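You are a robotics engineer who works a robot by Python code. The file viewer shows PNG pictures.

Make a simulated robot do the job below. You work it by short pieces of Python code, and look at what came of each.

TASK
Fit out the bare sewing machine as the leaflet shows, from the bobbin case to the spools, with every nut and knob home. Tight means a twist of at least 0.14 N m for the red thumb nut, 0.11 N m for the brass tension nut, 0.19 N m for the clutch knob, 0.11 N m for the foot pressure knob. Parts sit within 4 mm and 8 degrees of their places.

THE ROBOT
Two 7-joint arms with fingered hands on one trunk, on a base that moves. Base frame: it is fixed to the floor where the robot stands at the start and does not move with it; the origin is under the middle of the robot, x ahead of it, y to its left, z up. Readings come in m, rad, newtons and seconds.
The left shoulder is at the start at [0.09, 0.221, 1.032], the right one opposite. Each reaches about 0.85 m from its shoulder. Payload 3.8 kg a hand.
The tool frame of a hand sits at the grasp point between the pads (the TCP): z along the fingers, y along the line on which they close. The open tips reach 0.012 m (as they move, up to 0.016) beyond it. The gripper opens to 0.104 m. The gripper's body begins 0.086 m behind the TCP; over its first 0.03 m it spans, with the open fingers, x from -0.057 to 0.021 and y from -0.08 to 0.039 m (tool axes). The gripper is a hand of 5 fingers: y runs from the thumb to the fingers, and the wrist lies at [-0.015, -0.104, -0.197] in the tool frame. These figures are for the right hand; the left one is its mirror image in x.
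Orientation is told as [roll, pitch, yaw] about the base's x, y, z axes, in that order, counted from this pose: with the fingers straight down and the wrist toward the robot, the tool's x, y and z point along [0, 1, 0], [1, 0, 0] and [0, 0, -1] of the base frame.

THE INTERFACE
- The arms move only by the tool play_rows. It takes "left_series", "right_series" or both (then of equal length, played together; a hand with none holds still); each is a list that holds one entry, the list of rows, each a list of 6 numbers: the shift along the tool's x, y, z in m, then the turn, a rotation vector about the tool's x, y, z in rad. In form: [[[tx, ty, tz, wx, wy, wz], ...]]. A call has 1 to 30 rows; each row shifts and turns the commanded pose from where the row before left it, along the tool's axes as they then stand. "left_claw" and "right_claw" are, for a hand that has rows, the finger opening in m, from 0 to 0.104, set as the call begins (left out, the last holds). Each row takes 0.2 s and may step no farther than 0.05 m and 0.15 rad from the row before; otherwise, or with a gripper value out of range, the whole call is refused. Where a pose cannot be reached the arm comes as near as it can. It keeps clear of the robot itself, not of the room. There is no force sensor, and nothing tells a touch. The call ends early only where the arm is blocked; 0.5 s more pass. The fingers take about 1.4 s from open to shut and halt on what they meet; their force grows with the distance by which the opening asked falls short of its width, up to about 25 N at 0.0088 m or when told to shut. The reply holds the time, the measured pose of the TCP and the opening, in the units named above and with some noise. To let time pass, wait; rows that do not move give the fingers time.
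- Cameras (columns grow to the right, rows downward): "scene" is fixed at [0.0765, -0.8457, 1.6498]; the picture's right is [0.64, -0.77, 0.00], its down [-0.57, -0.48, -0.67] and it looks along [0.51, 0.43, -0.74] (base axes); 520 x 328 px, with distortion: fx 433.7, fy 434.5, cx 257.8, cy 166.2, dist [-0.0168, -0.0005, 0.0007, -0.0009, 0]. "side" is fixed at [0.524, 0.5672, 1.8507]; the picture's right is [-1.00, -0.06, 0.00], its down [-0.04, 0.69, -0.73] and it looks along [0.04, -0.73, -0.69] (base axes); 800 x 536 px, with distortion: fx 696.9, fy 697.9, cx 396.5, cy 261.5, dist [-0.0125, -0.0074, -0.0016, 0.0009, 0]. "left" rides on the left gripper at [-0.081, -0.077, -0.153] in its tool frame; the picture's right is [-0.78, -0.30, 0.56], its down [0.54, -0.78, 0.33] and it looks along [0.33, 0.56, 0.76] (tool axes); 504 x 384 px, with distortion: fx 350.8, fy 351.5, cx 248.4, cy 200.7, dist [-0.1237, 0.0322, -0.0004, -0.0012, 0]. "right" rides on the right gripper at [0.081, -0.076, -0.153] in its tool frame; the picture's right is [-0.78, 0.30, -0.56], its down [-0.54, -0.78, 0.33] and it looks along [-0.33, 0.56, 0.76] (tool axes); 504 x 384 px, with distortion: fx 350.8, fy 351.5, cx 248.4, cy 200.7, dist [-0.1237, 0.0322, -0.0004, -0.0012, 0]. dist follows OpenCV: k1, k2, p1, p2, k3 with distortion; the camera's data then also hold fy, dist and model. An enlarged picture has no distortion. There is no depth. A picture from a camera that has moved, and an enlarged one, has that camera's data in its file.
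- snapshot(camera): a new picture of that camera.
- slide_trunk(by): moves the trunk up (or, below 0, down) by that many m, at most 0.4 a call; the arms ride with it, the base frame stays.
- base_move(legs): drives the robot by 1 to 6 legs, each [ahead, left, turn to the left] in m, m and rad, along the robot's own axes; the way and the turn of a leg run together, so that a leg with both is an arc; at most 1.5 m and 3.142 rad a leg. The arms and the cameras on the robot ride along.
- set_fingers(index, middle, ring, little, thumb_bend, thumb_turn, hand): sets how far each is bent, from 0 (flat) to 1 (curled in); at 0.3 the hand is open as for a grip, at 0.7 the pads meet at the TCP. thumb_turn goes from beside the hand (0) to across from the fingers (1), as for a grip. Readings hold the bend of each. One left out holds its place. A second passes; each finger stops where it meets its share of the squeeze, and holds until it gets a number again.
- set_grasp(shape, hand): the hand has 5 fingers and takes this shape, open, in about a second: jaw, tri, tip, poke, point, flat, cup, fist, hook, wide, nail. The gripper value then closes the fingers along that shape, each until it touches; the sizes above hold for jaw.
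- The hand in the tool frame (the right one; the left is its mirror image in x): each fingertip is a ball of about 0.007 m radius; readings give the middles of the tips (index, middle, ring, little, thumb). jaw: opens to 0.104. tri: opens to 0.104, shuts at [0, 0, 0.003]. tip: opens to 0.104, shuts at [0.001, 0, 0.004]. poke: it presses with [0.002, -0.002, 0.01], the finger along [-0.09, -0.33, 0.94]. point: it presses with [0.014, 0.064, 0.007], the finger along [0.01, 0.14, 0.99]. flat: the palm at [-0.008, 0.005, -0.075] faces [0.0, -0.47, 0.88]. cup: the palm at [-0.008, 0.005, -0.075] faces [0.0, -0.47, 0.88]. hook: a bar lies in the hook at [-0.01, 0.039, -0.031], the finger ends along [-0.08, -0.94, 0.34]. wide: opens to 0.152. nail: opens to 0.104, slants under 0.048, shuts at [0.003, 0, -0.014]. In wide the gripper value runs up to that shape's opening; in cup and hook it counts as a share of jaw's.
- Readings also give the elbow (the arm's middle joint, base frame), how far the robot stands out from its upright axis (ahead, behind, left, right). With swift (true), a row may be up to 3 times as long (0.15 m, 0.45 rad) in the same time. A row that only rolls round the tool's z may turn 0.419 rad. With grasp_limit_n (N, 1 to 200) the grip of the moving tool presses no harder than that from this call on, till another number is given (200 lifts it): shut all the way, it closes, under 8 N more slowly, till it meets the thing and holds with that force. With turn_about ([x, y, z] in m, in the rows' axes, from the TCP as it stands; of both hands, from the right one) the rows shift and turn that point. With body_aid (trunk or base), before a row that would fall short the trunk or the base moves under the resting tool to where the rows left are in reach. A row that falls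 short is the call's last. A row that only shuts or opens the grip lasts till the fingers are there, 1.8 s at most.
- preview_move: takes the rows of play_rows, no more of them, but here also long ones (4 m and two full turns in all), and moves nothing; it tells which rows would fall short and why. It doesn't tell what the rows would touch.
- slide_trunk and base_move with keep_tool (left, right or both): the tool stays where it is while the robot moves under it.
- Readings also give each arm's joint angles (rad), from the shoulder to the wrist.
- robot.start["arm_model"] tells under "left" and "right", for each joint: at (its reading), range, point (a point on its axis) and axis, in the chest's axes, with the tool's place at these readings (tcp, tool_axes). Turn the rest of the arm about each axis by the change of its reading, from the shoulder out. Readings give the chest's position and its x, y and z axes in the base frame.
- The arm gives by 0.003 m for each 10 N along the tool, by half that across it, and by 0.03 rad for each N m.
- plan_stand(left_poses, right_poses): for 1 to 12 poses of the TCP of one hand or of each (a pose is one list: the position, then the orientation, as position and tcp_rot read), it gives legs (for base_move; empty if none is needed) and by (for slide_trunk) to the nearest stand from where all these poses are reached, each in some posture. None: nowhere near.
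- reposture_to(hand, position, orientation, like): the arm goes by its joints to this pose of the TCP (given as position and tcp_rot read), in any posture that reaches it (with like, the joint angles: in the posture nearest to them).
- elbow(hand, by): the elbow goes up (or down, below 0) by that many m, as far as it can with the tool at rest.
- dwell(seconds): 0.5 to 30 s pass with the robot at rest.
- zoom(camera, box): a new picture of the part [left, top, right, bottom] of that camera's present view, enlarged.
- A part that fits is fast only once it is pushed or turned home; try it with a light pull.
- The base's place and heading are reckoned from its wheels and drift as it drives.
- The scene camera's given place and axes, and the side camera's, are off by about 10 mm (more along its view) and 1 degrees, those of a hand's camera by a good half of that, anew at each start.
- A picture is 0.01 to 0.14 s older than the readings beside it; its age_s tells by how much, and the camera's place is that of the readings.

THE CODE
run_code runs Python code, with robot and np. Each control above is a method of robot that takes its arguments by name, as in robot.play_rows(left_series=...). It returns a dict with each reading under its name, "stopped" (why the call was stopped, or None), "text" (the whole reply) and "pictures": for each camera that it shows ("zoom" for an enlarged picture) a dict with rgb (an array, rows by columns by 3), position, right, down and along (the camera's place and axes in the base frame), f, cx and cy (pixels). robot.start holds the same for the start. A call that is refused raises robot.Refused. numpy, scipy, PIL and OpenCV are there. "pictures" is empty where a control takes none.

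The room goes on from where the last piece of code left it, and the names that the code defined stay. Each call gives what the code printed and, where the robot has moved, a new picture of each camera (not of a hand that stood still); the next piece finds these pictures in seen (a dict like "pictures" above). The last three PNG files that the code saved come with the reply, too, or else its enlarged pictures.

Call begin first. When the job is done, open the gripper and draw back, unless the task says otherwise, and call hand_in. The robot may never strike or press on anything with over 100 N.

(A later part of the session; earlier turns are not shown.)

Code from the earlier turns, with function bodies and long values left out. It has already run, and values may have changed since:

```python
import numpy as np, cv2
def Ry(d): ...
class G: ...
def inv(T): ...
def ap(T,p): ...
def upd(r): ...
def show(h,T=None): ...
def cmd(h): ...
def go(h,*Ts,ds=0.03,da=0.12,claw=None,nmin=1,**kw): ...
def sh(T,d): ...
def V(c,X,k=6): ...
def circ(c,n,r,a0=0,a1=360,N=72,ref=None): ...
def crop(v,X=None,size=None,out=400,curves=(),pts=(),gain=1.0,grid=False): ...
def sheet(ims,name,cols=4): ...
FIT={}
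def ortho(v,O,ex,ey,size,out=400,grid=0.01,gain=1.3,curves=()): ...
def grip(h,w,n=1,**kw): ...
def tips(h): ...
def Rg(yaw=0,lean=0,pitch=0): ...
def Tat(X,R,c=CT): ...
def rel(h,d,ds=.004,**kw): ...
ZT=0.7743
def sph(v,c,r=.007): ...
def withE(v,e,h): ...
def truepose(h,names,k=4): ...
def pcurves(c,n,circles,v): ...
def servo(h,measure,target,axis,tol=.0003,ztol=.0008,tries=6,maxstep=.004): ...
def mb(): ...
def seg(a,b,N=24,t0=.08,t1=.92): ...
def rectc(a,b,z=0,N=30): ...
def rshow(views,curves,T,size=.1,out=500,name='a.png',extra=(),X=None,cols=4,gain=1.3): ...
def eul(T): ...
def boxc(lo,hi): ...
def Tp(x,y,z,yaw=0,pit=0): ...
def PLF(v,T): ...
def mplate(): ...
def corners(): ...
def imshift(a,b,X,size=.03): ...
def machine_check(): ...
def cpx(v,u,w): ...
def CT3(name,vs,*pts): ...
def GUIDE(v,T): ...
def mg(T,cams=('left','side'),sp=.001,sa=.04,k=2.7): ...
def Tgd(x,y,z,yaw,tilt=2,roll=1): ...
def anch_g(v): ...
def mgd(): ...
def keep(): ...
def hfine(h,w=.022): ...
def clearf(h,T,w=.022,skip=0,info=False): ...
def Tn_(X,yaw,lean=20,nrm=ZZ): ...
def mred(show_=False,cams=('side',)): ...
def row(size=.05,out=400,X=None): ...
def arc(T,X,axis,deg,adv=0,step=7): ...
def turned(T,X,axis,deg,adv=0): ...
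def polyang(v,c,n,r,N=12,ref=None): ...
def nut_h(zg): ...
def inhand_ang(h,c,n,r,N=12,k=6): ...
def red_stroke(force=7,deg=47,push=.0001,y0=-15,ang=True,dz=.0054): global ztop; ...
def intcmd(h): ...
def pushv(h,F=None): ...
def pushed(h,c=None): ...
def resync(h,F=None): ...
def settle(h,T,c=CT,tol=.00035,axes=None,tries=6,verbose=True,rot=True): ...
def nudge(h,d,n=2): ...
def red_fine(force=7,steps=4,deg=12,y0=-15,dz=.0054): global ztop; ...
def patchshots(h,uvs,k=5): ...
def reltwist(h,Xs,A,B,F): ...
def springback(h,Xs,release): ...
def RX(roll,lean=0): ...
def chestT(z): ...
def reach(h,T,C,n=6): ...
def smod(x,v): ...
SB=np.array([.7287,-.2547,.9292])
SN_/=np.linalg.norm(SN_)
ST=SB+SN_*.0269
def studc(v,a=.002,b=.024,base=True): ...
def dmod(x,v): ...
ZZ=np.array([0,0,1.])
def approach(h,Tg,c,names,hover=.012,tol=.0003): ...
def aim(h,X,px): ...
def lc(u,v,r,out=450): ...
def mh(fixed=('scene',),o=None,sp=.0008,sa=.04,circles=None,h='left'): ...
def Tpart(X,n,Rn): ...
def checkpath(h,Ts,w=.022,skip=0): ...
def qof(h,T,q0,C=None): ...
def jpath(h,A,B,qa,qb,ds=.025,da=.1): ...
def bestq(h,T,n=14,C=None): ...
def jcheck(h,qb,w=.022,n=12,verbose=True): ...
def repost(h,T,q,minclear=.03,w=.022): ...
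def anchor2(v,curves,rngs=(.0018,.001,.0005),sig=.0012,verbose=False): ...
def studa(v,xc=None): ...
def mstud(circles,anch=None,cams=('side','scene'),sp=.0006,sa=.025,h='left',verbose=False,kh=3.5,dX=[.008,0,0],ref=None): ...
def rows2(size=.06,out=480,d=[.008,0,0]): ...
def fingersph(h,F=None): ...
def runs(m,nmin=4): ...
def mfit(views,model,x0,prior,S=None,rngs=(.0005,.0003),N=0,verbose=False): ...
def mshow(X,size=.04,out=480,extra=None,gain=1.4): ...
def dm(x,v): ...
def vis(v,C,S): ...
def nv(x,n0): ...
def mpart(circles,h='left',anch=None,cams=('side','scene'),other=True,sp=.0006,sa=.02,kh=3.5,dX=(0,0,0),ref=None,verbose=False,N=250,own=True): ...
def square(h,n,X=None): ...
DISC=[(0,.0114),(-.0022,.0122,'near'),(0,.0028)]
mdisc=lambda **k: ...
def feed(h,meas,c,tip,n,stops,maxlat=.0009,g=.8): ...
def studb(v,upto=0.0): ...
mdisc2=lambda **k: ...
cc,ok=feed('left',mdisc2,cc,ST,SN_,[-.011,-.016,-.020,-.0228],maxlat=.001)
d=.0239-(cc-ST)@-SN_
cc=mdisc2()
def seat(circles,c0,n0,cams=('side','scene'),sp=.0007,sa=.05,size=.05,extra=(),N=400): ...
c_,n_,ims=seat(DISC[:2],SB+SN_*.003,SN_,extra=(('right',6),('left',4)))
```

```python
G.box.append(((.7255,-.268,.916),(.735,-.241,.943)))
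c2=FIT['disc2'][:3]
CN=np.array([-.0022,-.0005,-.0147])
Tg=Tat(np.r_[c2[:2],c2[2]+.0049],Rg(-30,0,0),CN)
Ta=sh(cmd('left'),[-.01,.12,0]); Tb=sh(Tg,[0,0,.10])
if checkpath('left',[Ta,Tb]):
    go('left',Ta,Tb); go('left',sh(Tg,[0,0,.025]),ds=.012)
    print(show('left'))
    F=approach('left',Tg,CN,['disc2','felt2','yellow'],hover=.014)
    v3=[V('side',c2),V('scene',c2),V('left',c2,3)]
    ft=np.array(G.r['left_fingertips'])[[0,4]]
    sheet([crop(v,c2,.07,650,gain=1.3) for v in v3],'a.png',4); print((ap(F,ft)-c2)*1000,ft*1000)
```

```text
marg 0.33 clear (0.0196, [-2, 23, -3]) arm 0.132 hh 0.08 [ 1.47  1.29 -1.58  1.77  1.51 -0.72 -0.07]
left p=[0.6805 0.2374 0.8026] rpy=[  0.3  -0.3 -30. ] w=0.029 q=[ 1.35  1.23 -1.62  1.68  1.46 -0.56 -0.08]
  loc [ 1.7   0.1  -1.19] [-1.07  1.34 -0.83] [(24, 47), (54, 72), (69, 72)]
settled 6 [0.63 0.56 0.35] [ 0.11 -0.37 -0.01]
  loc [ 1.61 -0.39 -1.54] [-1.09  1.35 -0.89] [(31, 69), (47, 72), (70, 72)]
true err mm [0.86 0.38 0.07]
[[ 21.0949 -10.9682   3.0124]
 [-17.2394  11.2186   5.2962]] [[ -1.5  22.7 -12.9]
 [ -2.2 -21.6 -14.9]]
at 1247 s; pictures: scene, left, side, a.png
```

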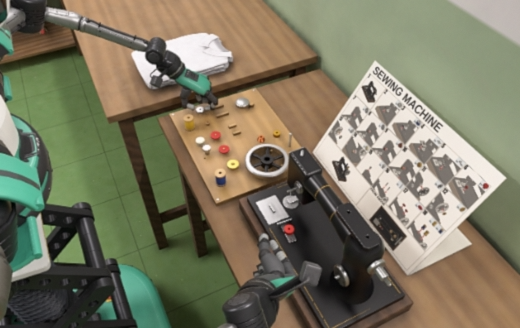

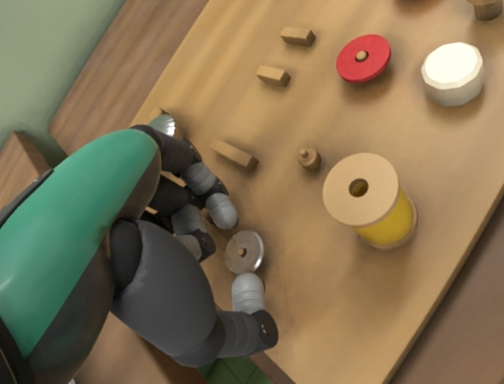

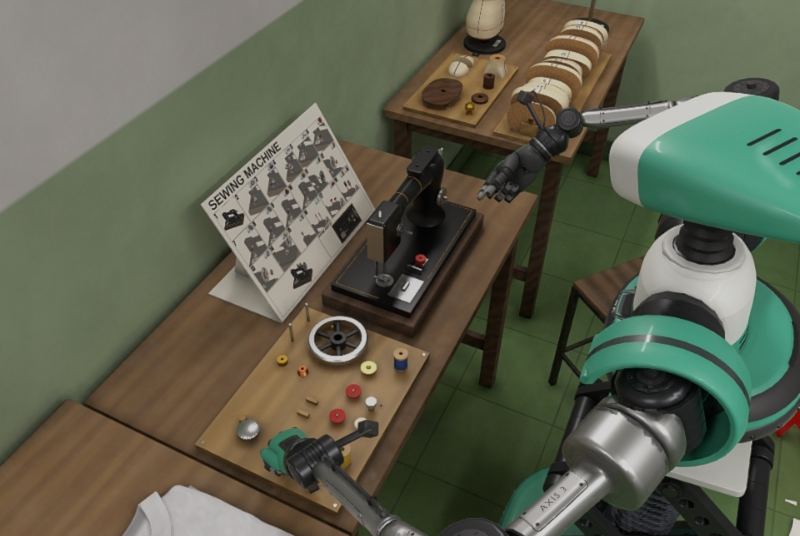

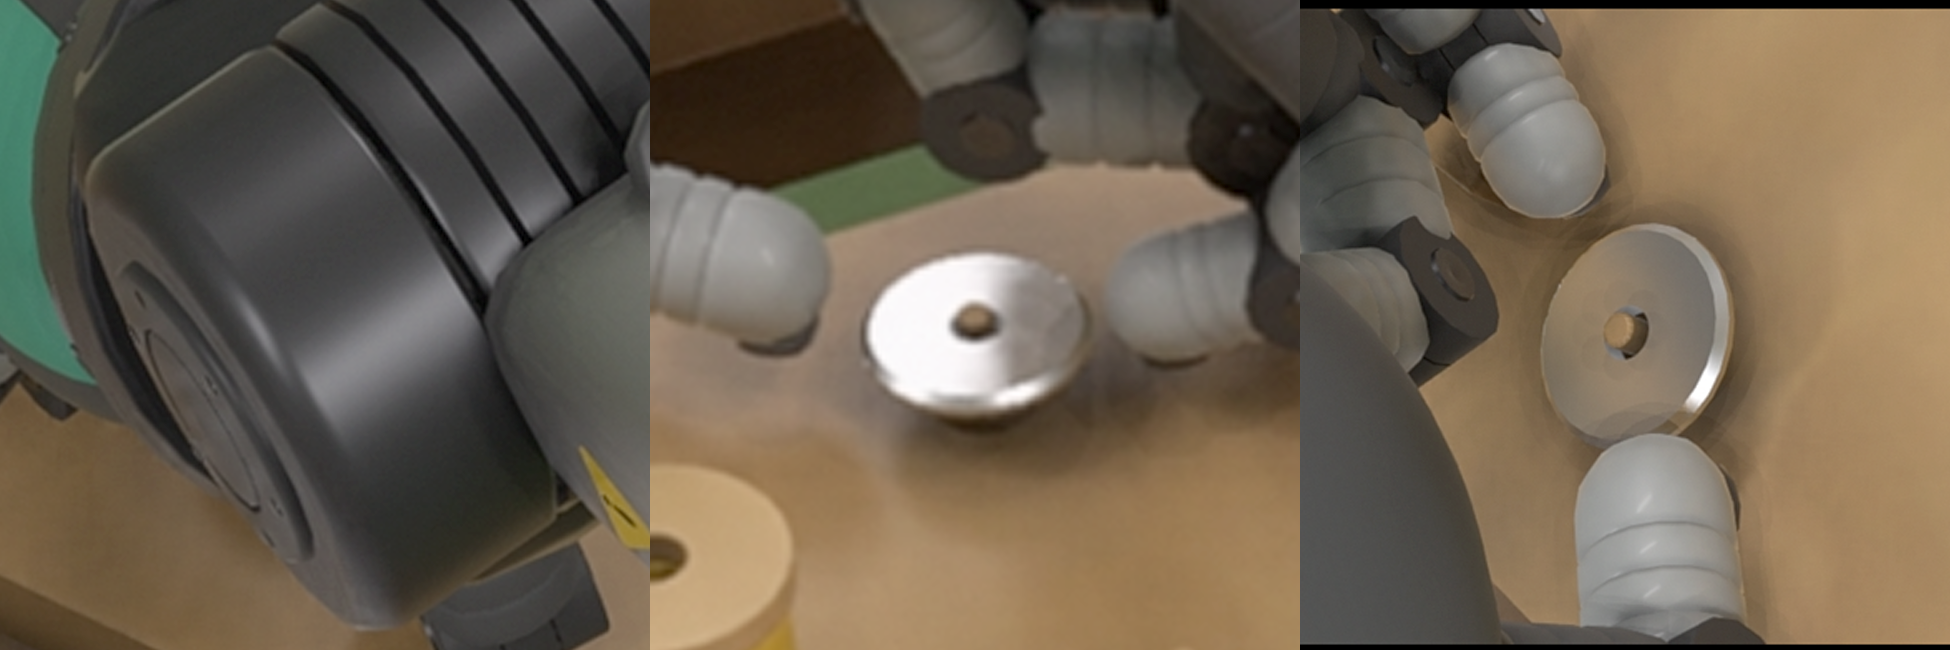

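```python
F,e=truepose('left',['disc2','felt2']); print((ap(F,CN)-ap(Tg,CN))*1000)
print(FIT['yellow']); Xy=FIT['yellow'][:3]; vy=[V('scene',Xy),V('left',Xy,3)]
ims=[crop(v,Xy,.05,480,[circ(Xy,ZZ,FIT['yellow'][3]),circ(Xy,ZZ,FIT['yellow'][4])],gain=1.3) for v in vy]
G.e=e[:3]; settle('left',sh(Tg,-e[:3]),c=CN,tol=.0003,tries=6)
F,e=truepose('left',['disc2','felt2']); print((ap(F,CN)-ap(Tg,CN))*1000)
ft=np.array(G.r['left_fingertips'])[[0,4]]; print((ap(F,ft)-c2)*1000,ft*1000)
v=V('scene',c2)
ims.append(crop(v,c2,.06,480,[sph(v,ap(F,t)) for t in ft],gain=1.3))
v=withE(V('left',c2,3),e,'left'); ims.append(crop(v,c2,.06,480,[sph(v,ap(F,t)) for t in ft]+[circ(c2,ZZ,.0114)],gain=1.3))
sheet(ims,'a.png',4)
```

```text
loc [ 0.34 -0.66  0.29] [-0.03  0.03 -0.05] [(57, 69), (71, 72)]
[-0.7316 -0.1858  1.8278]
[0.6278 0.1852 0.8142 0.0143 0.0037]
settled 6 [0.27 0.13 0.15] [ 0.13 -0.34 -0.03]
  loc [ 0.66 -0.09  0.23] [-0.03  0.02 -0.03] [(55, 69), (71, 72)]
[0.6033 0.7121 0.0943]
[[ 21.0444 -10.2978   3.2879]
 [-17.6609  11.2789   5.1118]] [[ -1.5  22.7 -12.9]
 [ -2.2 -21.6 -14.9]]
at 1250 s; pictures: scene, side, a.png
```

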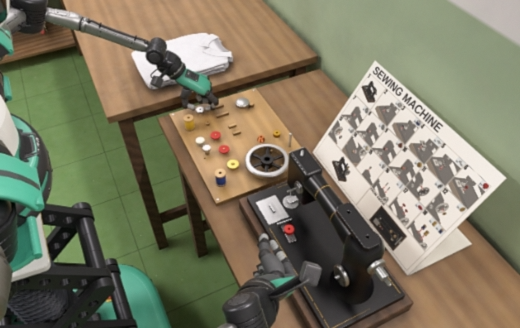

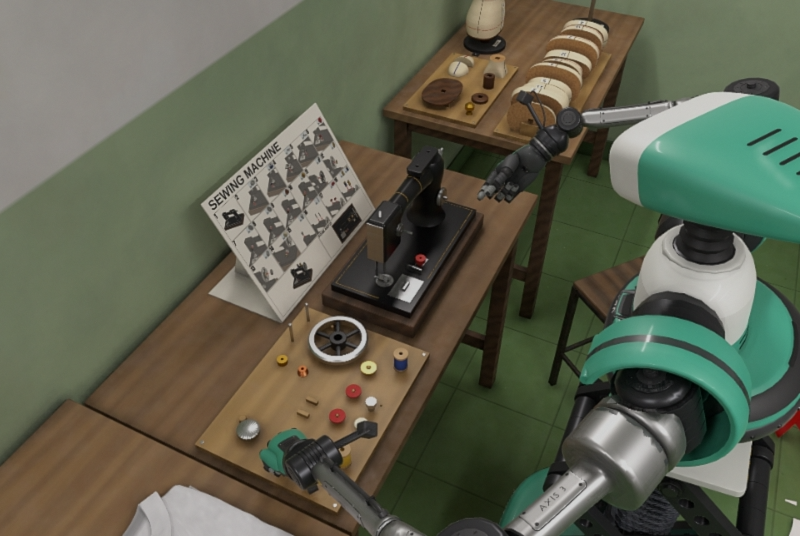

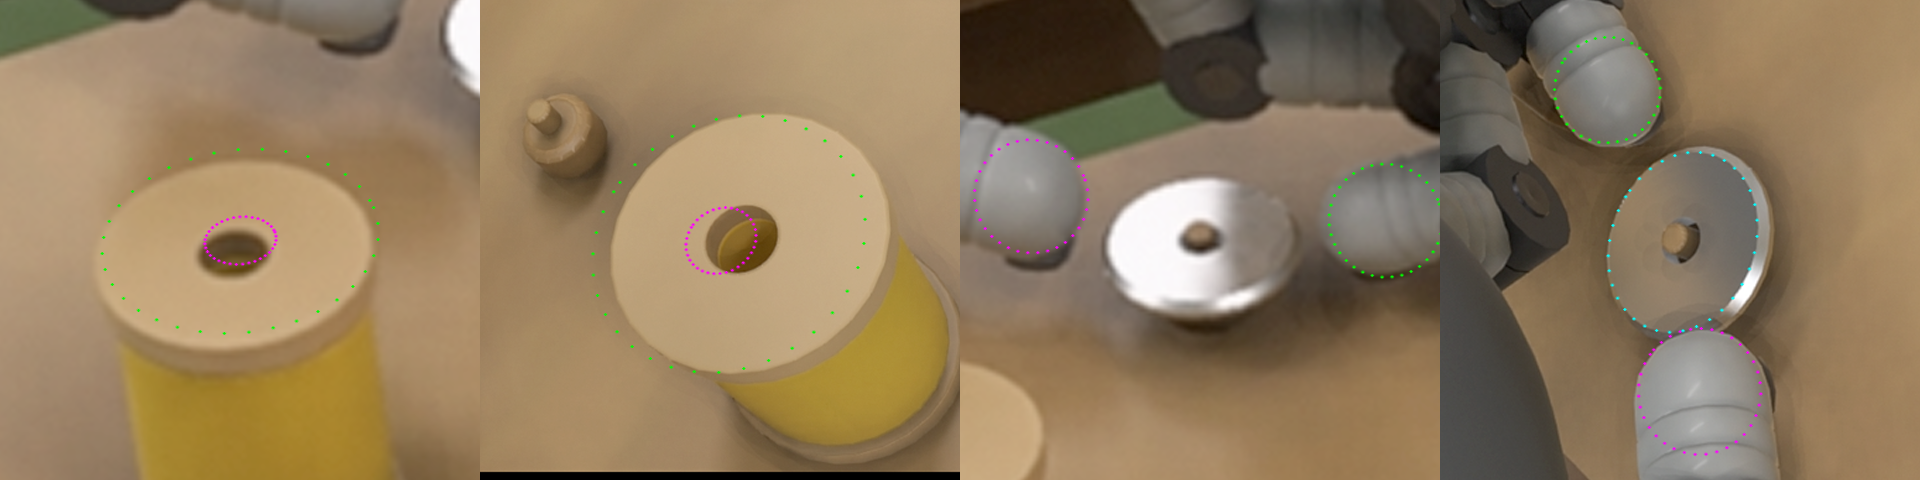

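```python
grip('left',0.0,grasp_limit_n=5); print(G.r['left_grip_width'],tips('left')[::4])
ims=[crop(V('scene',c2),c2,.06,480,gain=1.3),crop(V('left',c2,3),c2,.06,480,gain=1.3)]
upd(robot.dwell(seconds=2)); print(G.r['left_grip_width'],tips('left')[::4])
G.ch=ap(inv(F),c2); G.nh=F[:3,:3].T@ZZ
cc,nn=mpart(DISC,'left',None,cams=('scene',),other=False,sa=.05,ref=c2,kh=4)
sheet(ims+mshow(cc,.05),'a.png',4)
```

```text
0.0178 [[-3.5, 16.5, -12.9], [-2.8, -18.1, -15.1]]
0.0177 [[-3.5, 16.5, -12.9], [-2.8, -18.1, -15.1]]
  rel [-0.08  0.74 -0.13] n [-0.046  0.018  0.999] inhand [-3.4 -1.  -8.7] 0.0177
at 1254 s; pictures: scene, left, side, a.png
```

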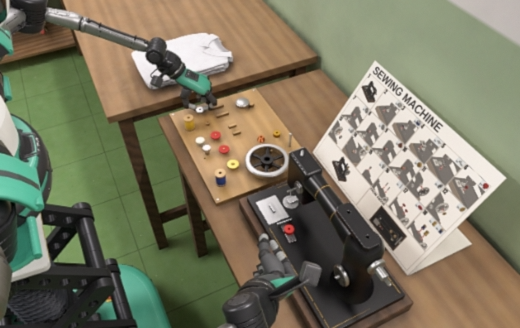

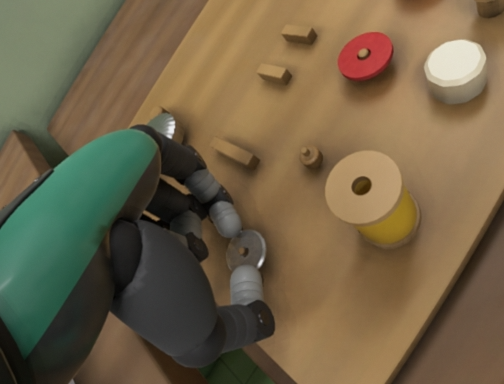

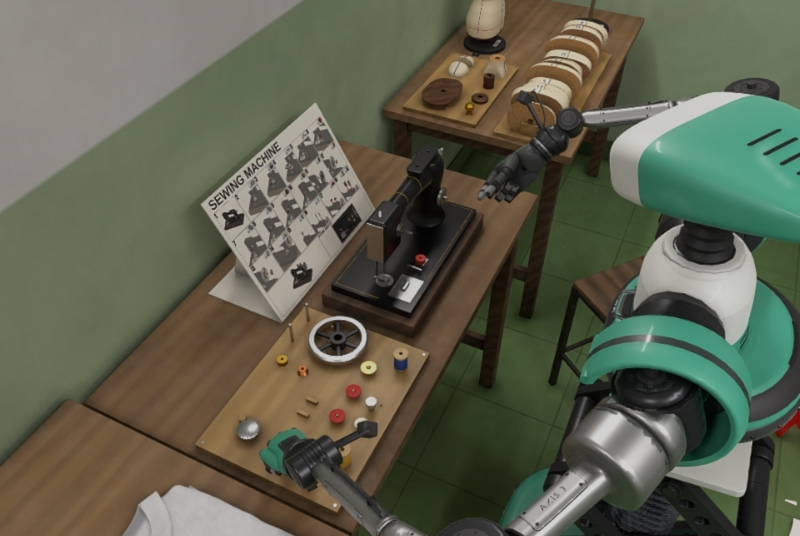

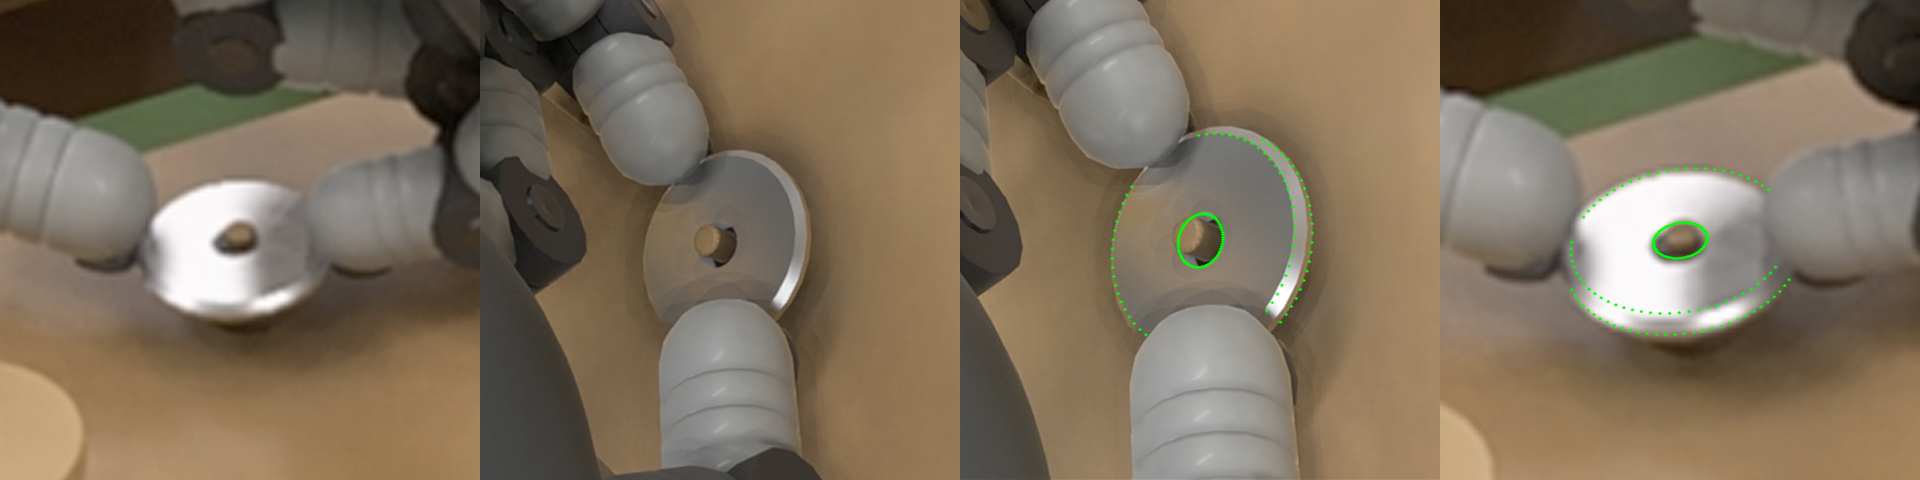

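```python
rel('left',[0,-.0004,.004],ds=.0015)
cc,nn=mpart(DISC,'left',None,cams=('scene',),other=False,sa=.03,ref=c2,kh=4)
assert cc[2]-c2[2]>.002
rel('left',[0,0,.006],ds=.002); upd(robot.dwell(seconds=2))
cc,nn=mpart(DISC,'left',None,cams=('scene',),other=False,sa=.03,ref=c2,kh=4)
assert cc[2]-c2[2]>.007 and G.r['left_grip_width']>.016
ims=mshow(cc,.05)
rel('left',[0,0,.06],ds=.01)
T2=Tpart([.69,.05,.90],Ry(-45)@ZZ,Ry(-45)@Rg(-45))
T3_=Tpart([.672,-.15,.929],SN_,RX(90)); T4=Tpart(ST+SN_*.028,SN_,RX(90)); T5=Tpart(ST+SN_*.010,SN_,RX(90))
checkpath('left',[T3_,T4,T5]); checkpath('left',[T2,T3_,T4,T5]); sheet(ims,'a.png',4)
```

```text
rel [-0.12  0.94  3.  ] n [-0.071 -0.     0.997] inhand [-3.4 -0.8 -8.2] 0.0176
  rel [-0.32  0.05  9.34] n [-0.039 -0.023  0.999] inhand [-3.6 -1.2 -8.6] 0.0176
marg 0.36 clear (0.0055, [0, -18, 4]) arm 0.136 hh 0.055 [ 1.22  0.13 -1.71  1.56 -0.6  -0.89  0.24]
marg 0.42 clear (0.0055, [0, -18, 4]) arm 0.136 hh 0.055 [ 1.13  0.14 -1.63  1.56 -0.63 -0.84  0.16]
at 1259 s; pictures: scene, left, side, a.png
```

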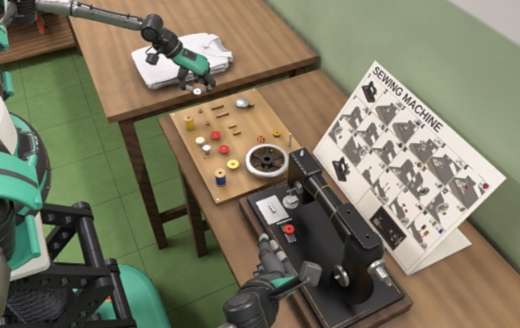

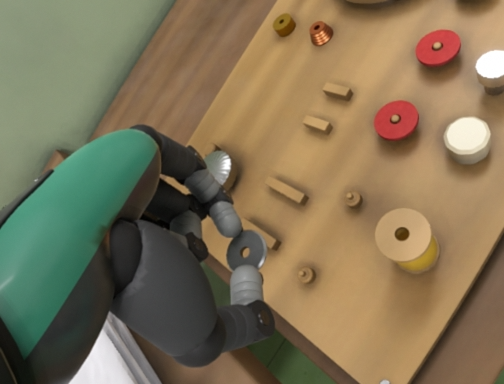

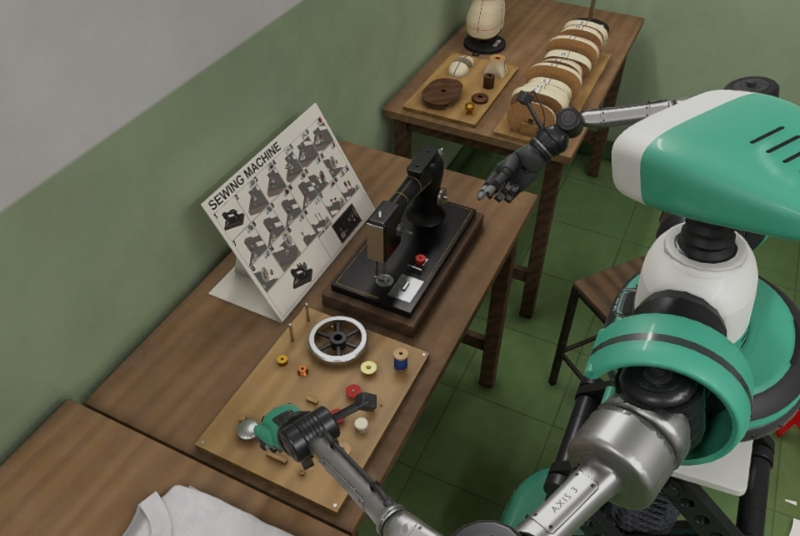

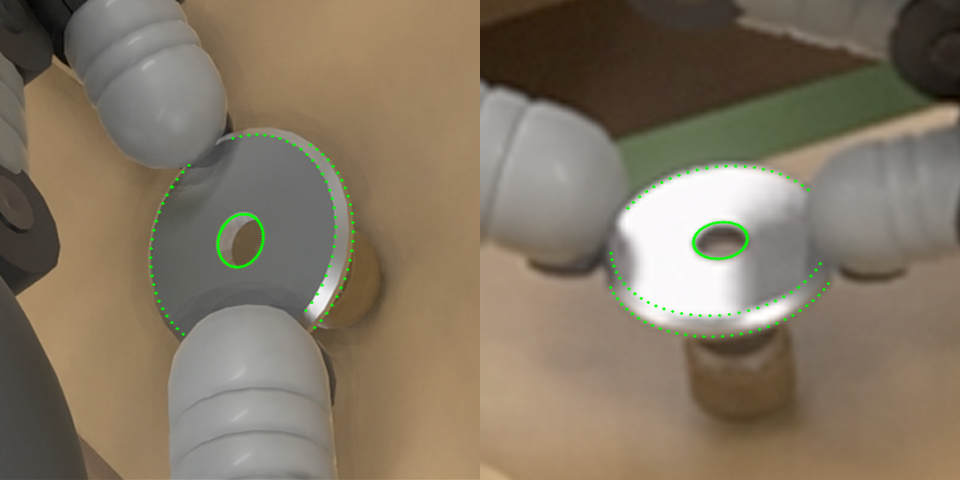

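```python
go('left',T2,T3_,T4,ds=.025,da=.1); go('left',T5,ds=.008); print(show('left'))
G.off=.003
def studa(v):
    if v['cam']=='left': return pcurves(SB,SN_,[(-.0015,.0139,'near'),(G.off+.001,.0024,'side',.007)],v)
    return pcurves(SB,SN_,[(G.off+.002,.0024,'side',.021-G.off),(.0259,.0024,'far'),(.0269,.0015,'far')],v)+pcurves(SB+[0,0,-.00085],SN_,[(G.off,.0114)],v)
mdisc=lambda **k:mpart(DISC,'left',studa,dX=(.006,0,0),ref=ST,**k)[0]
mdisc(sa=.05,sp=.001,verbose=True,N=500)
square('left',SN_,ST+SN_*.0065)
cc=servo('left',mdisc,ST+SN_*.0055,SN_,tol=.0003)
sheet(mshow(cc+[.004,0,0],.04,480,studa),'a.png',4)
```

```text
left p=[ 0.7006 -0.2551  0.9315] rpy=[ 87.5   0.2 -88.8] w=0.0176 q=[ 1.13  0.14 -1.61  1.57 -0.61 -0.84  0.14]
  anch left [ 0.21  0.39 -0.14] 68 81
  anch right [ 0.21 -0.44 -0.45] 150 171
  fit [ 0.6916 -0.2548  0.9273 -0.0006 -0.0001] [(96, 135, 0.07), (23, 94, 0.3), (81, 123, 0.07), (73, 133, 0.13)]
  rel [-10.21   0.04  -1.95] n [-1.    -0.006 -0.023] inhand [-3.8 -1.1 -8.3] 0.0176
  rel [-5.59 -0.25 -0.18] n [-1.    -0.008  0.004] inhand [-3.8 -0.9 -8.3] 0.0176
  servo 0 [-0.09 -0.22 -0.18]
at 1266 s; pictures: scene, left, side, a.png
```

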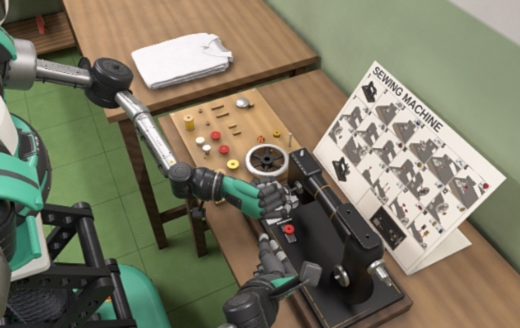

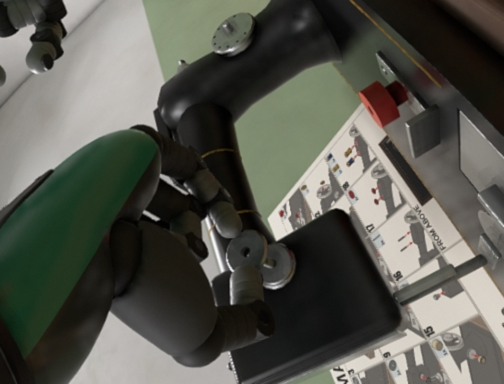

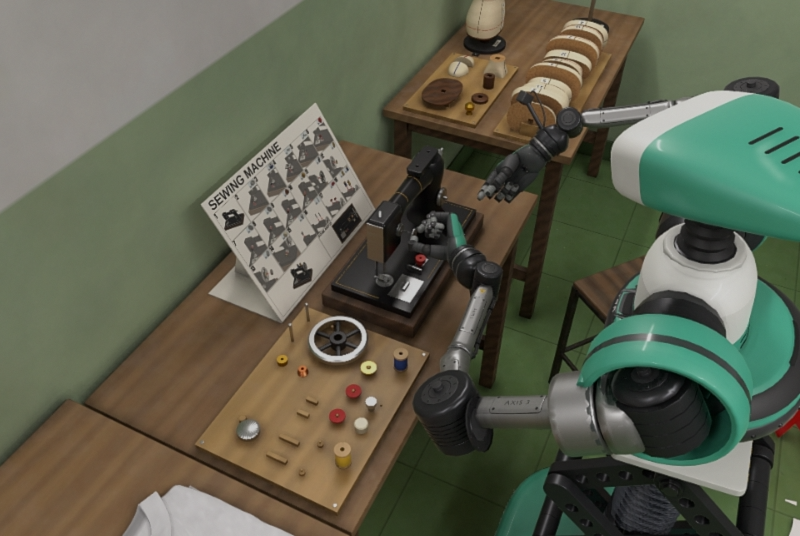

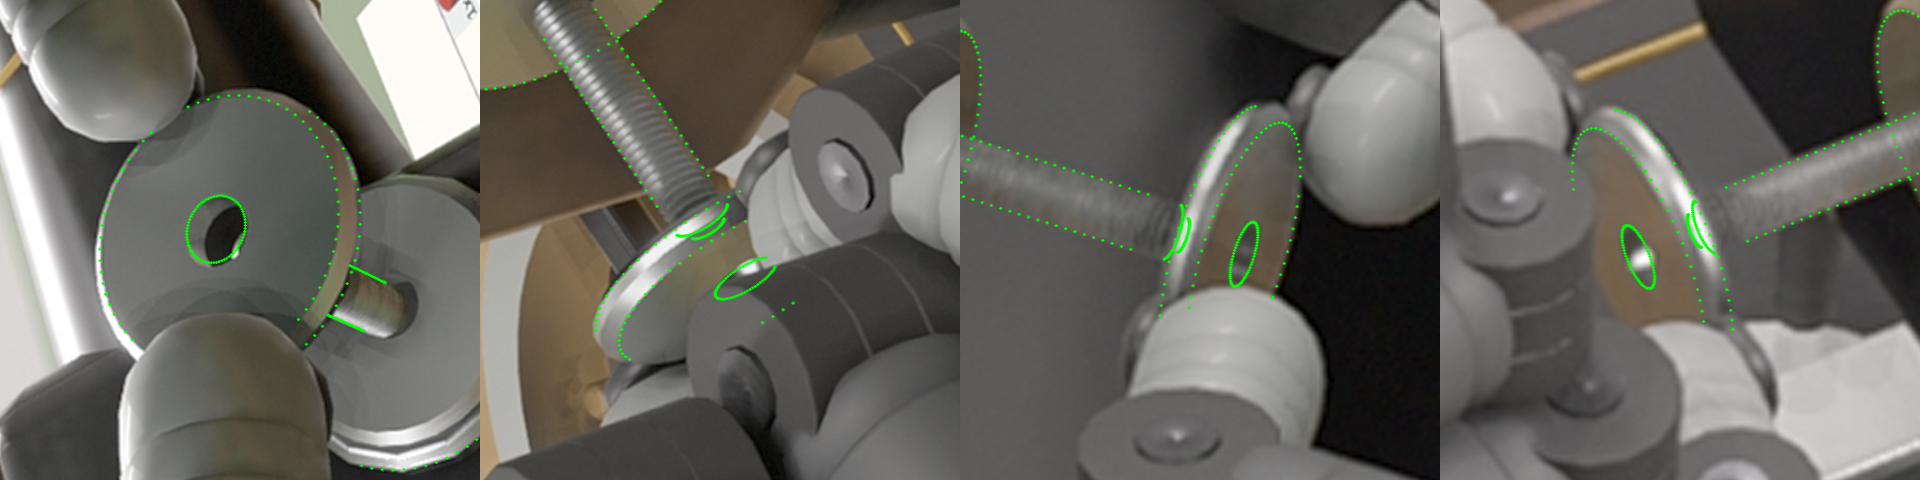

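```python
src='''
def feed(h,meas,c,tip,n,stops,maxlat=.0007,g=.8,dch=.0018):
    n=np.array(n)
    for s in stops:
        for k in range(4):
            e=tip+n*s-c; ea=e@n; el=e-ea*n
            if np.linalg.norm(el)<=maxlat: break
            if k==3 or np.linalg.norm(el)>.002: print('lateral too large'); return c,False
            nudge(h,el*.75); c=meas()
        ch0=G.ch.copy(); nh0=G.nh.copy()
        rel(h,ea*n+g*el,ds=.0015,nmin=2); c=meas()
        if np.linalg.norm(G.ch-ch0)>dch or np.linalg.norm(G.nh-nh0)>.1 or (c-tip)@n-s>.002: print('held up'); return c,False
    return c,True
'''
open('lib33.py','w').write(src); exec(src)
cc,ok=feed('left',mdisc,cc,ST,SN_,[.0038,.002,0,-.003,-.007])
sheet(mshow(cc+[.004,0,0],.04,480,studa),'a.png',4); print(ok,pushv('left')*1000)
```

```text
rel [-4.13  0.59  0.21] n [-1.    -0.016  0.006] inhand [-3.9 -1.1 -8.4] 0.0176
  rel [-1.7  -0.41  0.24] n [-1.    -0.005  0.028] inhand [-3.8 -1.  -8.3] 0.0176
  rel [-0.46 -0.42  0.  ] n [-1.    -0.013  0.025] inhand [-4.  -1.2 -8.7] 0.0176
  rel [ 3.94 -0.45  0.22] n [-1.    -0.004  0.005] inhand [-3.6 -1.  -8.5] 0.0176
  rel [ 7.03 -0.3   0.01] n [-1.    -0.018  0.026] inhand [-4.1 -1.1 -8.9] 0.0176
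True [-0.4129  0.6224 -1.3235]
at 1270 s; pictures: scene, left, side, a.png
```

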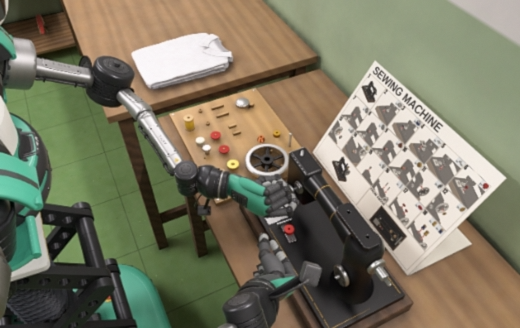

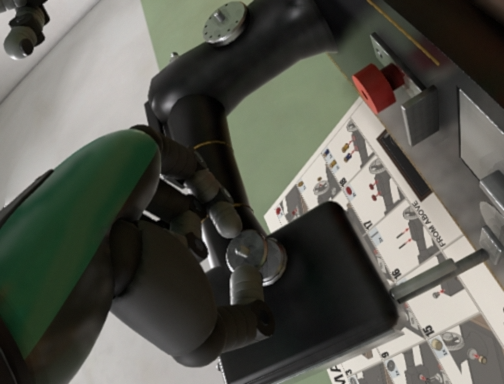

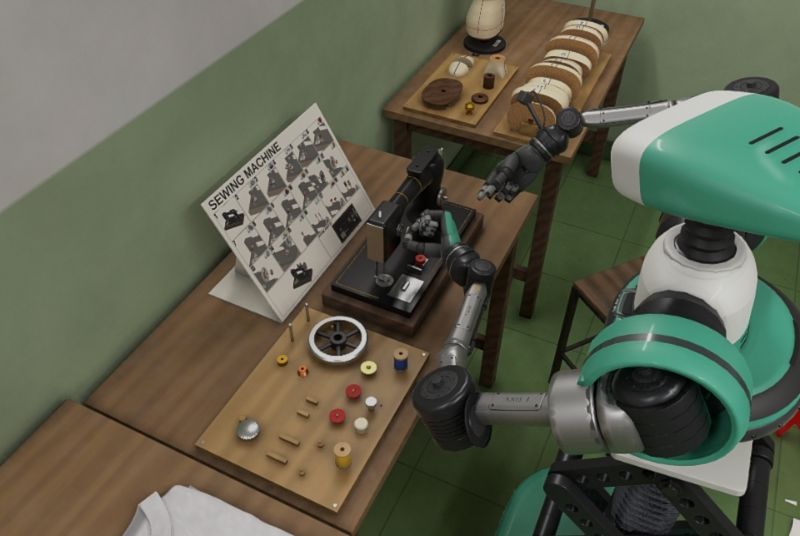

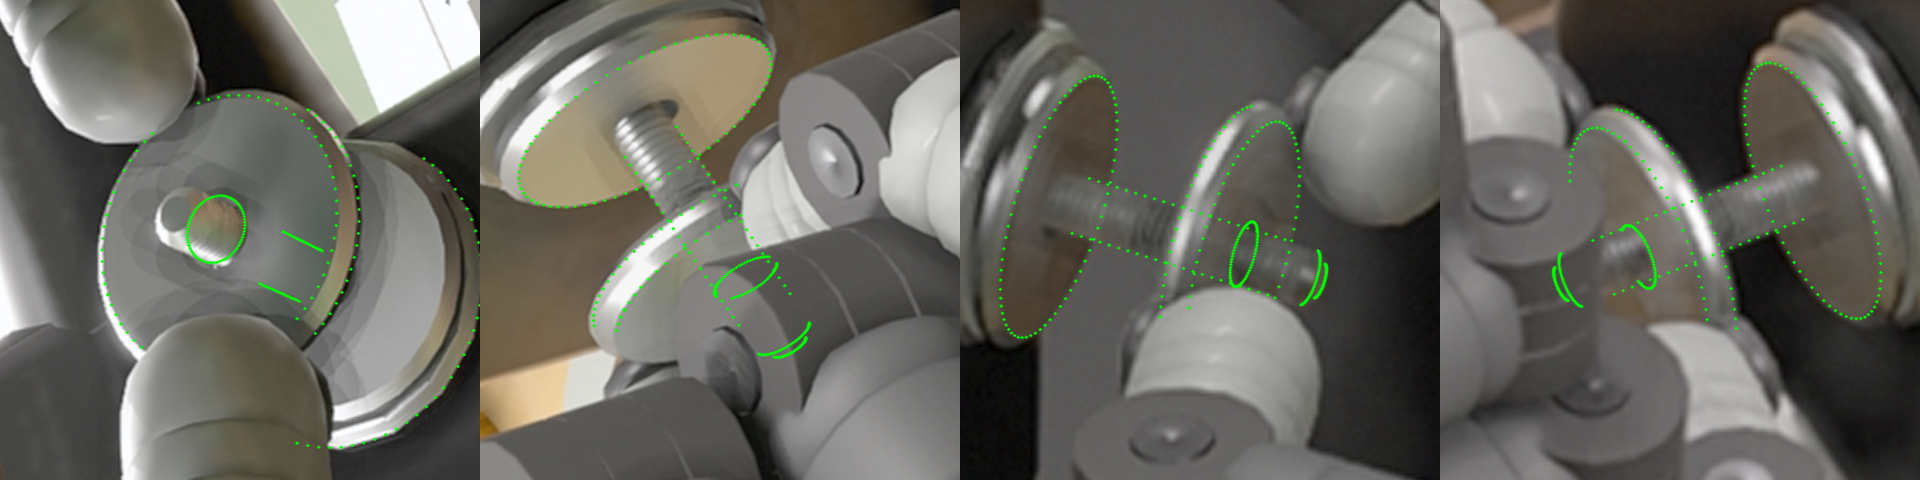

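```python
mdisc2=lambda **k:mpart(DISC[:2],'left',None,dX=(.003,0,0),ref=ST,own=False,other=False,**k)[0]
rel('left',-SN_*.006+[0,.0002,-.0002],ds=.0015); cc=mdisc2(); print(pushv('left')*1000)
rel('left',-SN_*.005,ds=.0015); cc=mdisc2(); print(pushv('left')*1000)
d=.0209-(cc-ST)@-SN_; print('left to go',d)
rel('left',-SN_*(np.clip(d,0,.004)+.001),ds=.001); cc=mdisc2(); print(pushv('left')*1000)
grip('left',.029); rel('left',SN_*.045,ds=.008)
c_,n_,ims=seat(DISC[:2],SB+SN_*.006,SN_,extra=(('right',6),('left',4))); sheet(ims,'a.png',4)
```

```text
rel [12.66  0.56 -0.26] n [-1.    -0.011  0.012] inhand [-4.  -0.7 -8.1] 0.0176
[ 0.6561 -0.7373 -0.7531]
  rel [17.98  0.56 -0.37] n [-1.     0.005 -0.006] inhand [-3.6 -1.4 -7.9] 0.0176
[ 0.799   0.4236 -0.0194]
left to go 0.002913850986523279
  rel [21.89  0.1   1.63] n [-1.    -0.01  -0.011] inhand [-1.7 -1.7 -7.9] 0.0177
[ 0.6082  0.6323 -0.1507]
seat [-0.02  0.27 -0.65] n [-1.    -0.001 -0.   ] tilt 0.2
at 1277 s; pictures: scene, left, side, a.png
```

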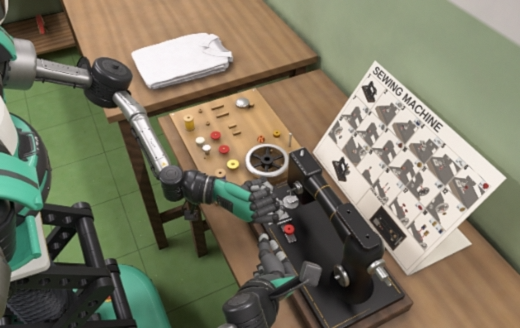

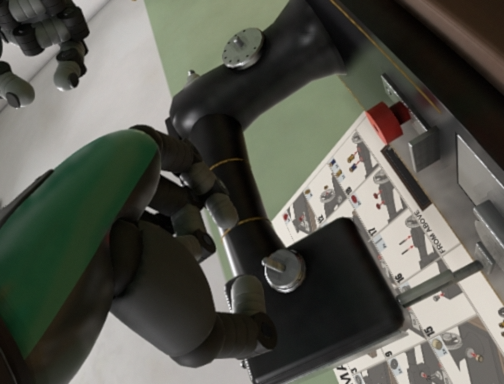

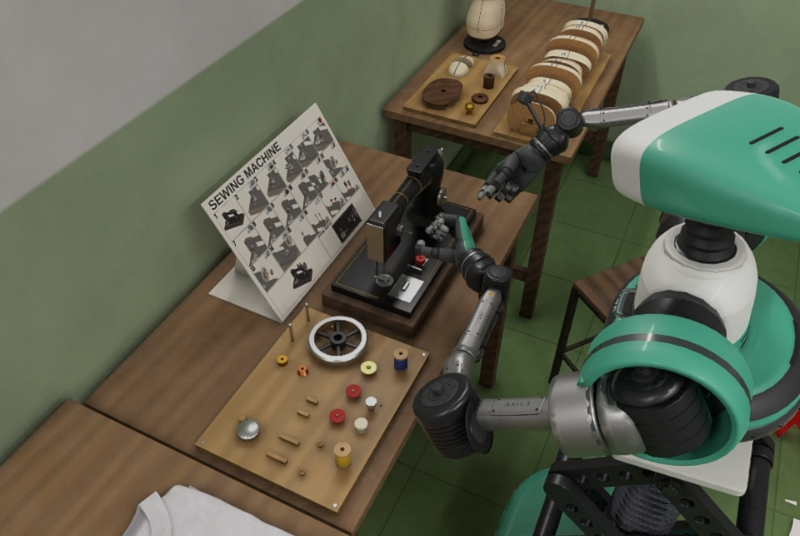

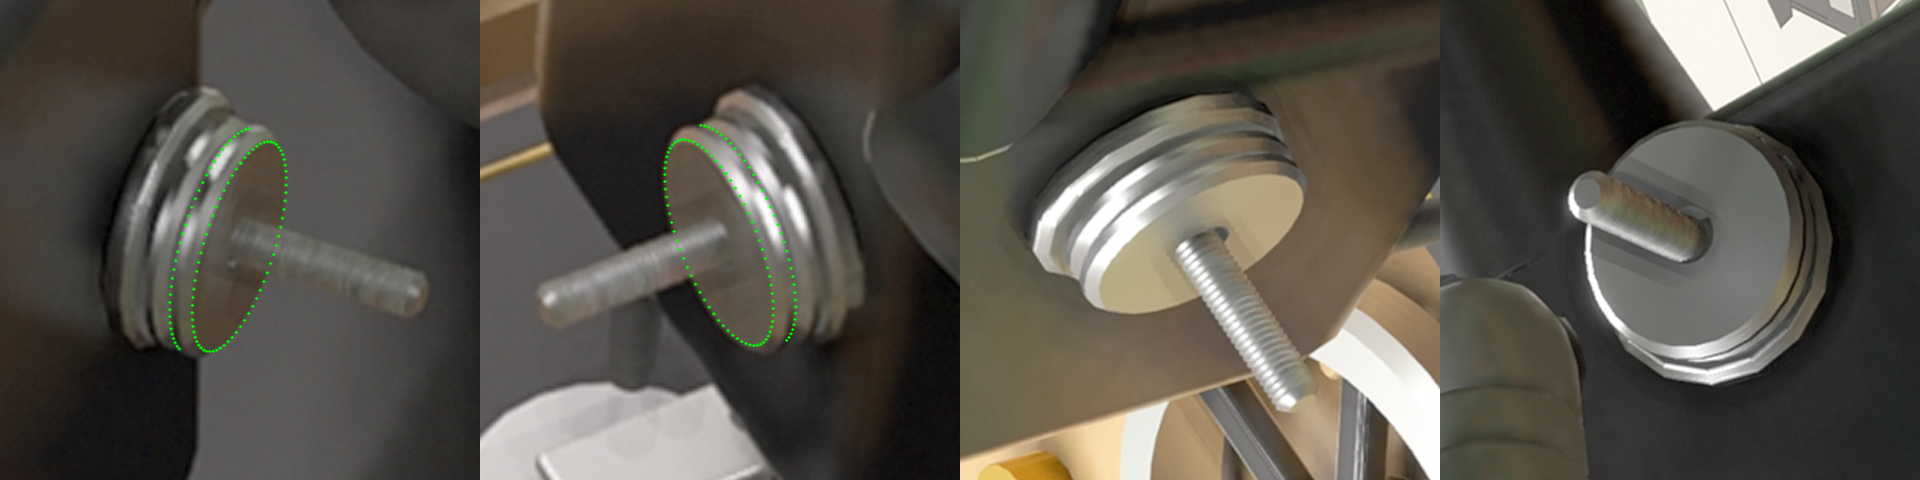

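```python
cs_=FIT['spring'][:3]; cb=FIT['brass'][:3]
vs=[V('side',cs_),V('scene',cs_)]; vb=[V('side',cb),V('scene',cb)]
Ta=sh(cmd('left'),[-.01,.12,0])
for yaw in (-30,-45,-60,-75,-90):
    Tg=Tat(np.r_[cs_[:2],ZT+.008],Rg(yaw),CN); print(yaw,clearf('left',sh(Tg,[0,0,-.018]),.03,.035,True)); checkpath('left',[Ta,sh(Tg,[0,0,.10]),sh(Tg,[0,0,.02])])
sheet([crop(v,cs_-[0,0,.005],.04,480,gain=1.3) for v in vs]+[crop(v,cb-[0,0,.005],.04,480,gain=1.3) for v in vb]+[ortho(v,[.80,.03,ZT+.008],[0,-1,0],[-1,0,0],.14,480) for v in vs],'a.png',4)
```

```text
-30 (-0.009, [9, 31, -33])
marg 0.55 clear (-0.0078, [0, 18, 4]) arm 0.136 hh 0.078 [ 1.18  0.53 -1.28  1.18  1.09 -0.78  0.12]
-45 (-0.009, [9, 31, -33])
marg 0.54 clear (-0.0078, [0, 18, 4]) arm 0.139 hh 0.078 [ 1.3   0.52 -1.45  1.05  1.54 -0.72 -0.37]
-60 (-0.0093, [-8, 38, -44])
marg 0.54 clear (-0.0078, [0, 18, 4]) arm 0.141 hh 0.078 [ 1.38  0.44 -1.58  0.85  1.96 -0.8  -0.89]
-75 (-0.0093, [-8, 38, -44])
marg 0.48 clear (-0.0054, [0, 18, 4]) arm 0.141 hh 0.078 [ 1.43  0.27 -1.71  0.52  2.29 -1.01 -1.36]
-90 (-0.0093, [-8, 38, -44])
no track
at 1277 s; pictures: a.png
```

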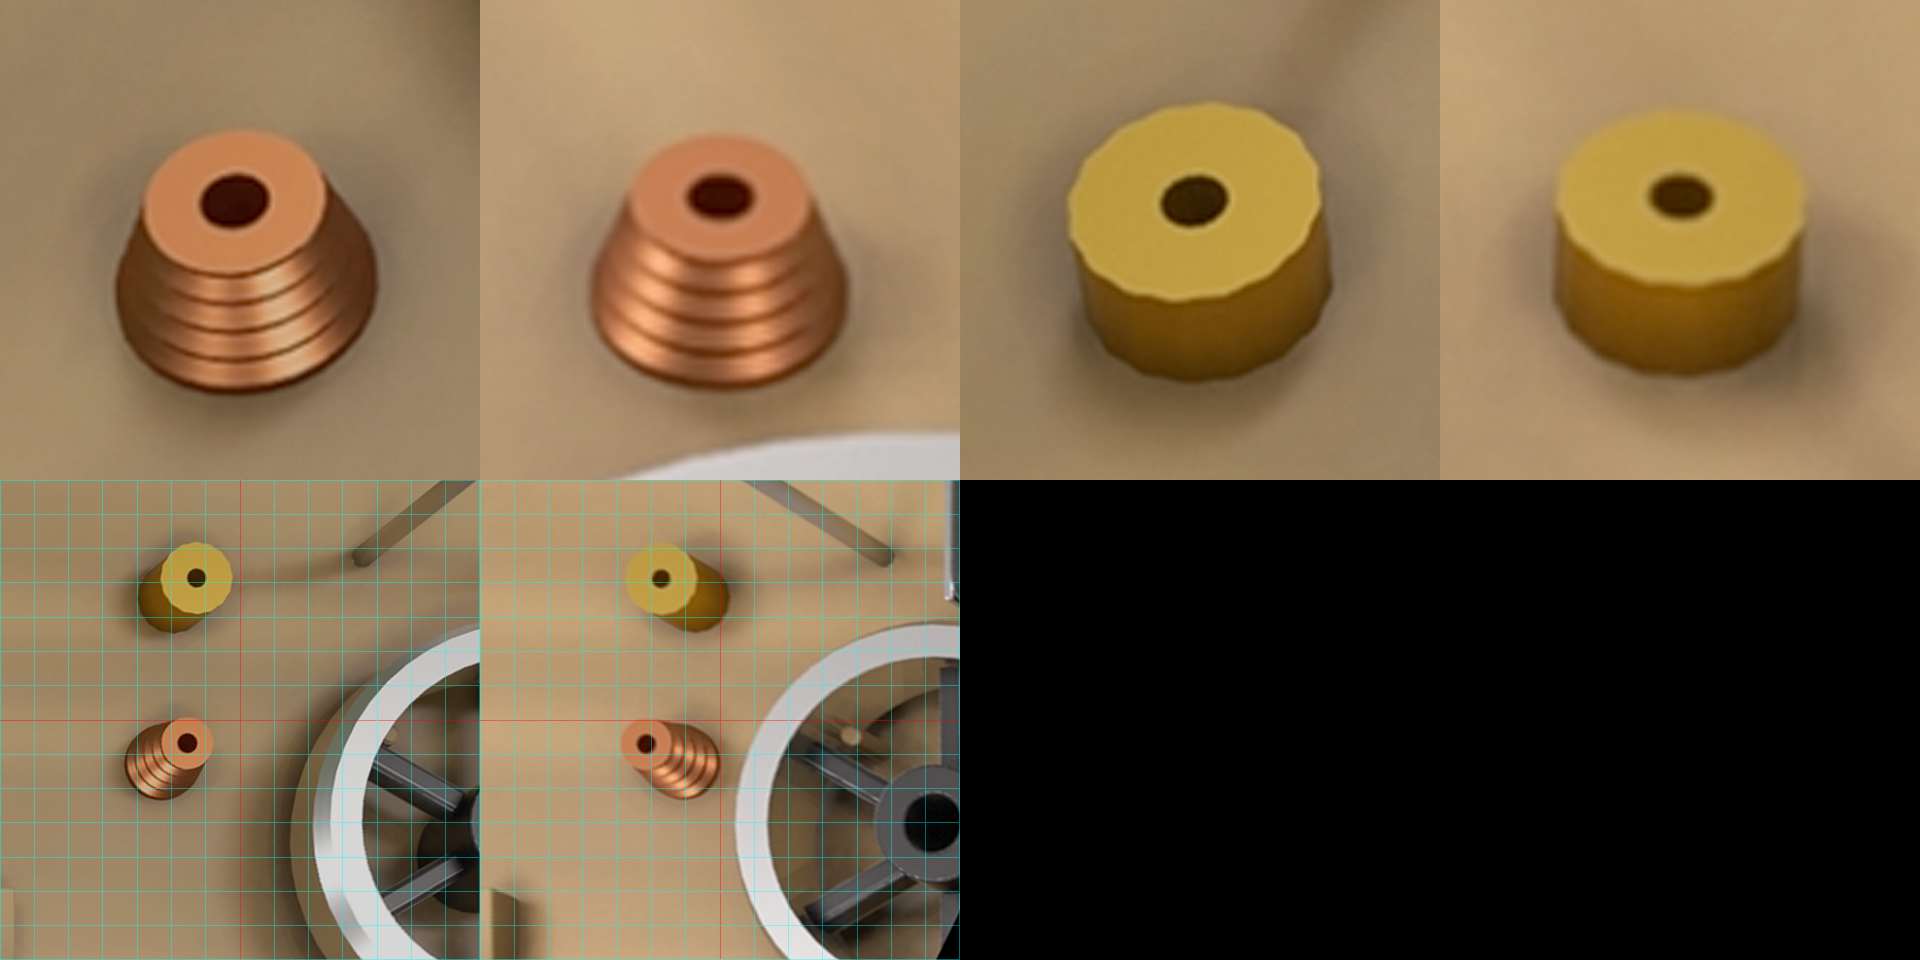

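```python
def spm(x,v): return pcurves(x[:3],ZZ,[(0,x[3]),(0,x[4]),(-x[6],x[5],'near')],v)
x=mfit(vs,spm,np.r_[cs_,.0074,.0028,.0107,.0115],[.0003]*7,verbose=True); print(x*1000)
SPR=[(0,x[3]),(0,x[4]),(-x[6],x[5],'near')]; cs_=x[:3].copy(); FIT['spring']=np.r_[cs_,x[3],x[4]]
x=mfit(vb,spm,np.r_[cb,.0103,.0027,.0103,.0108],[.0003]*7,verbose=True); print(x*1000)
BRS=[(0,x[3]),(0,x[4]),(-x[6],x[5],'near')]; cb=x[:3].copy(); FIT['brass']=np.r_[cb,x[3],x[4]]
Tg=Tat(np.r_[cs_[:2],ZT+.0105],Rg(-40),CN)
go('left',Ta,sh(Tg,[0,0,.09]),claw=.029); go('left',sh(Tg,[0,0,.03]),ds=.012)
F=approach('left',Tg,CN,['spring','brass','washer'],hover=.016)
v3=[V('side',cs_),V('scene',cs_),V('left',cs_,2)]
ft=np.array(G.r['left_fingertips'])[[0,4]]
sheet([crop(v,cs_,.1,650,gain=1.3) for v in v3],'a.png',4); print((ap(F,ft)-np.r_[cs_[:2],ZT])*1000,ft*1000)
```

```text
fit [0.7912 0.0479 0.7863 0.0074 0.0028 0.0108 0.0123] [(170, 174, 0.03), (128, 177, 0.08)]
[791.2485  47.868  786.2911   7.4405   2.843   10.8355  12.2708]
  fit [0.8397 0.0445 0.7851 0.0103 0.0027 0.0104 0.0109] [(174, 180, 0.05), (175, 180, 0.05)]
[839.7355  44.4706 785.1451  10.3287   2.6798  10.3626  10.891 ]
  loc [-0.67  0.13  0.41] [-0.    0.57 -0.3 ] [(43, 60), (16, 40), (22, 24)]
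settled 6 [-0.71 -0.31  0.49] [0.1  0.13 0.21]
  loc [0.06 0.2  0.03] [-0.01 -1.02  0.24] [(47, 72), (18, 35), (22, 22)]
true err mm [-0.24 -0.24  0.08]
[[ 16.6481 -14.8296   9.9192]
 [-16.8213  15.0109  10.4434]] [[ -2.7  21.8 -13.8]
 [ -1.  -23.  -14.8]]
at 1288 s; pictures: scene, left, side, a.png
```

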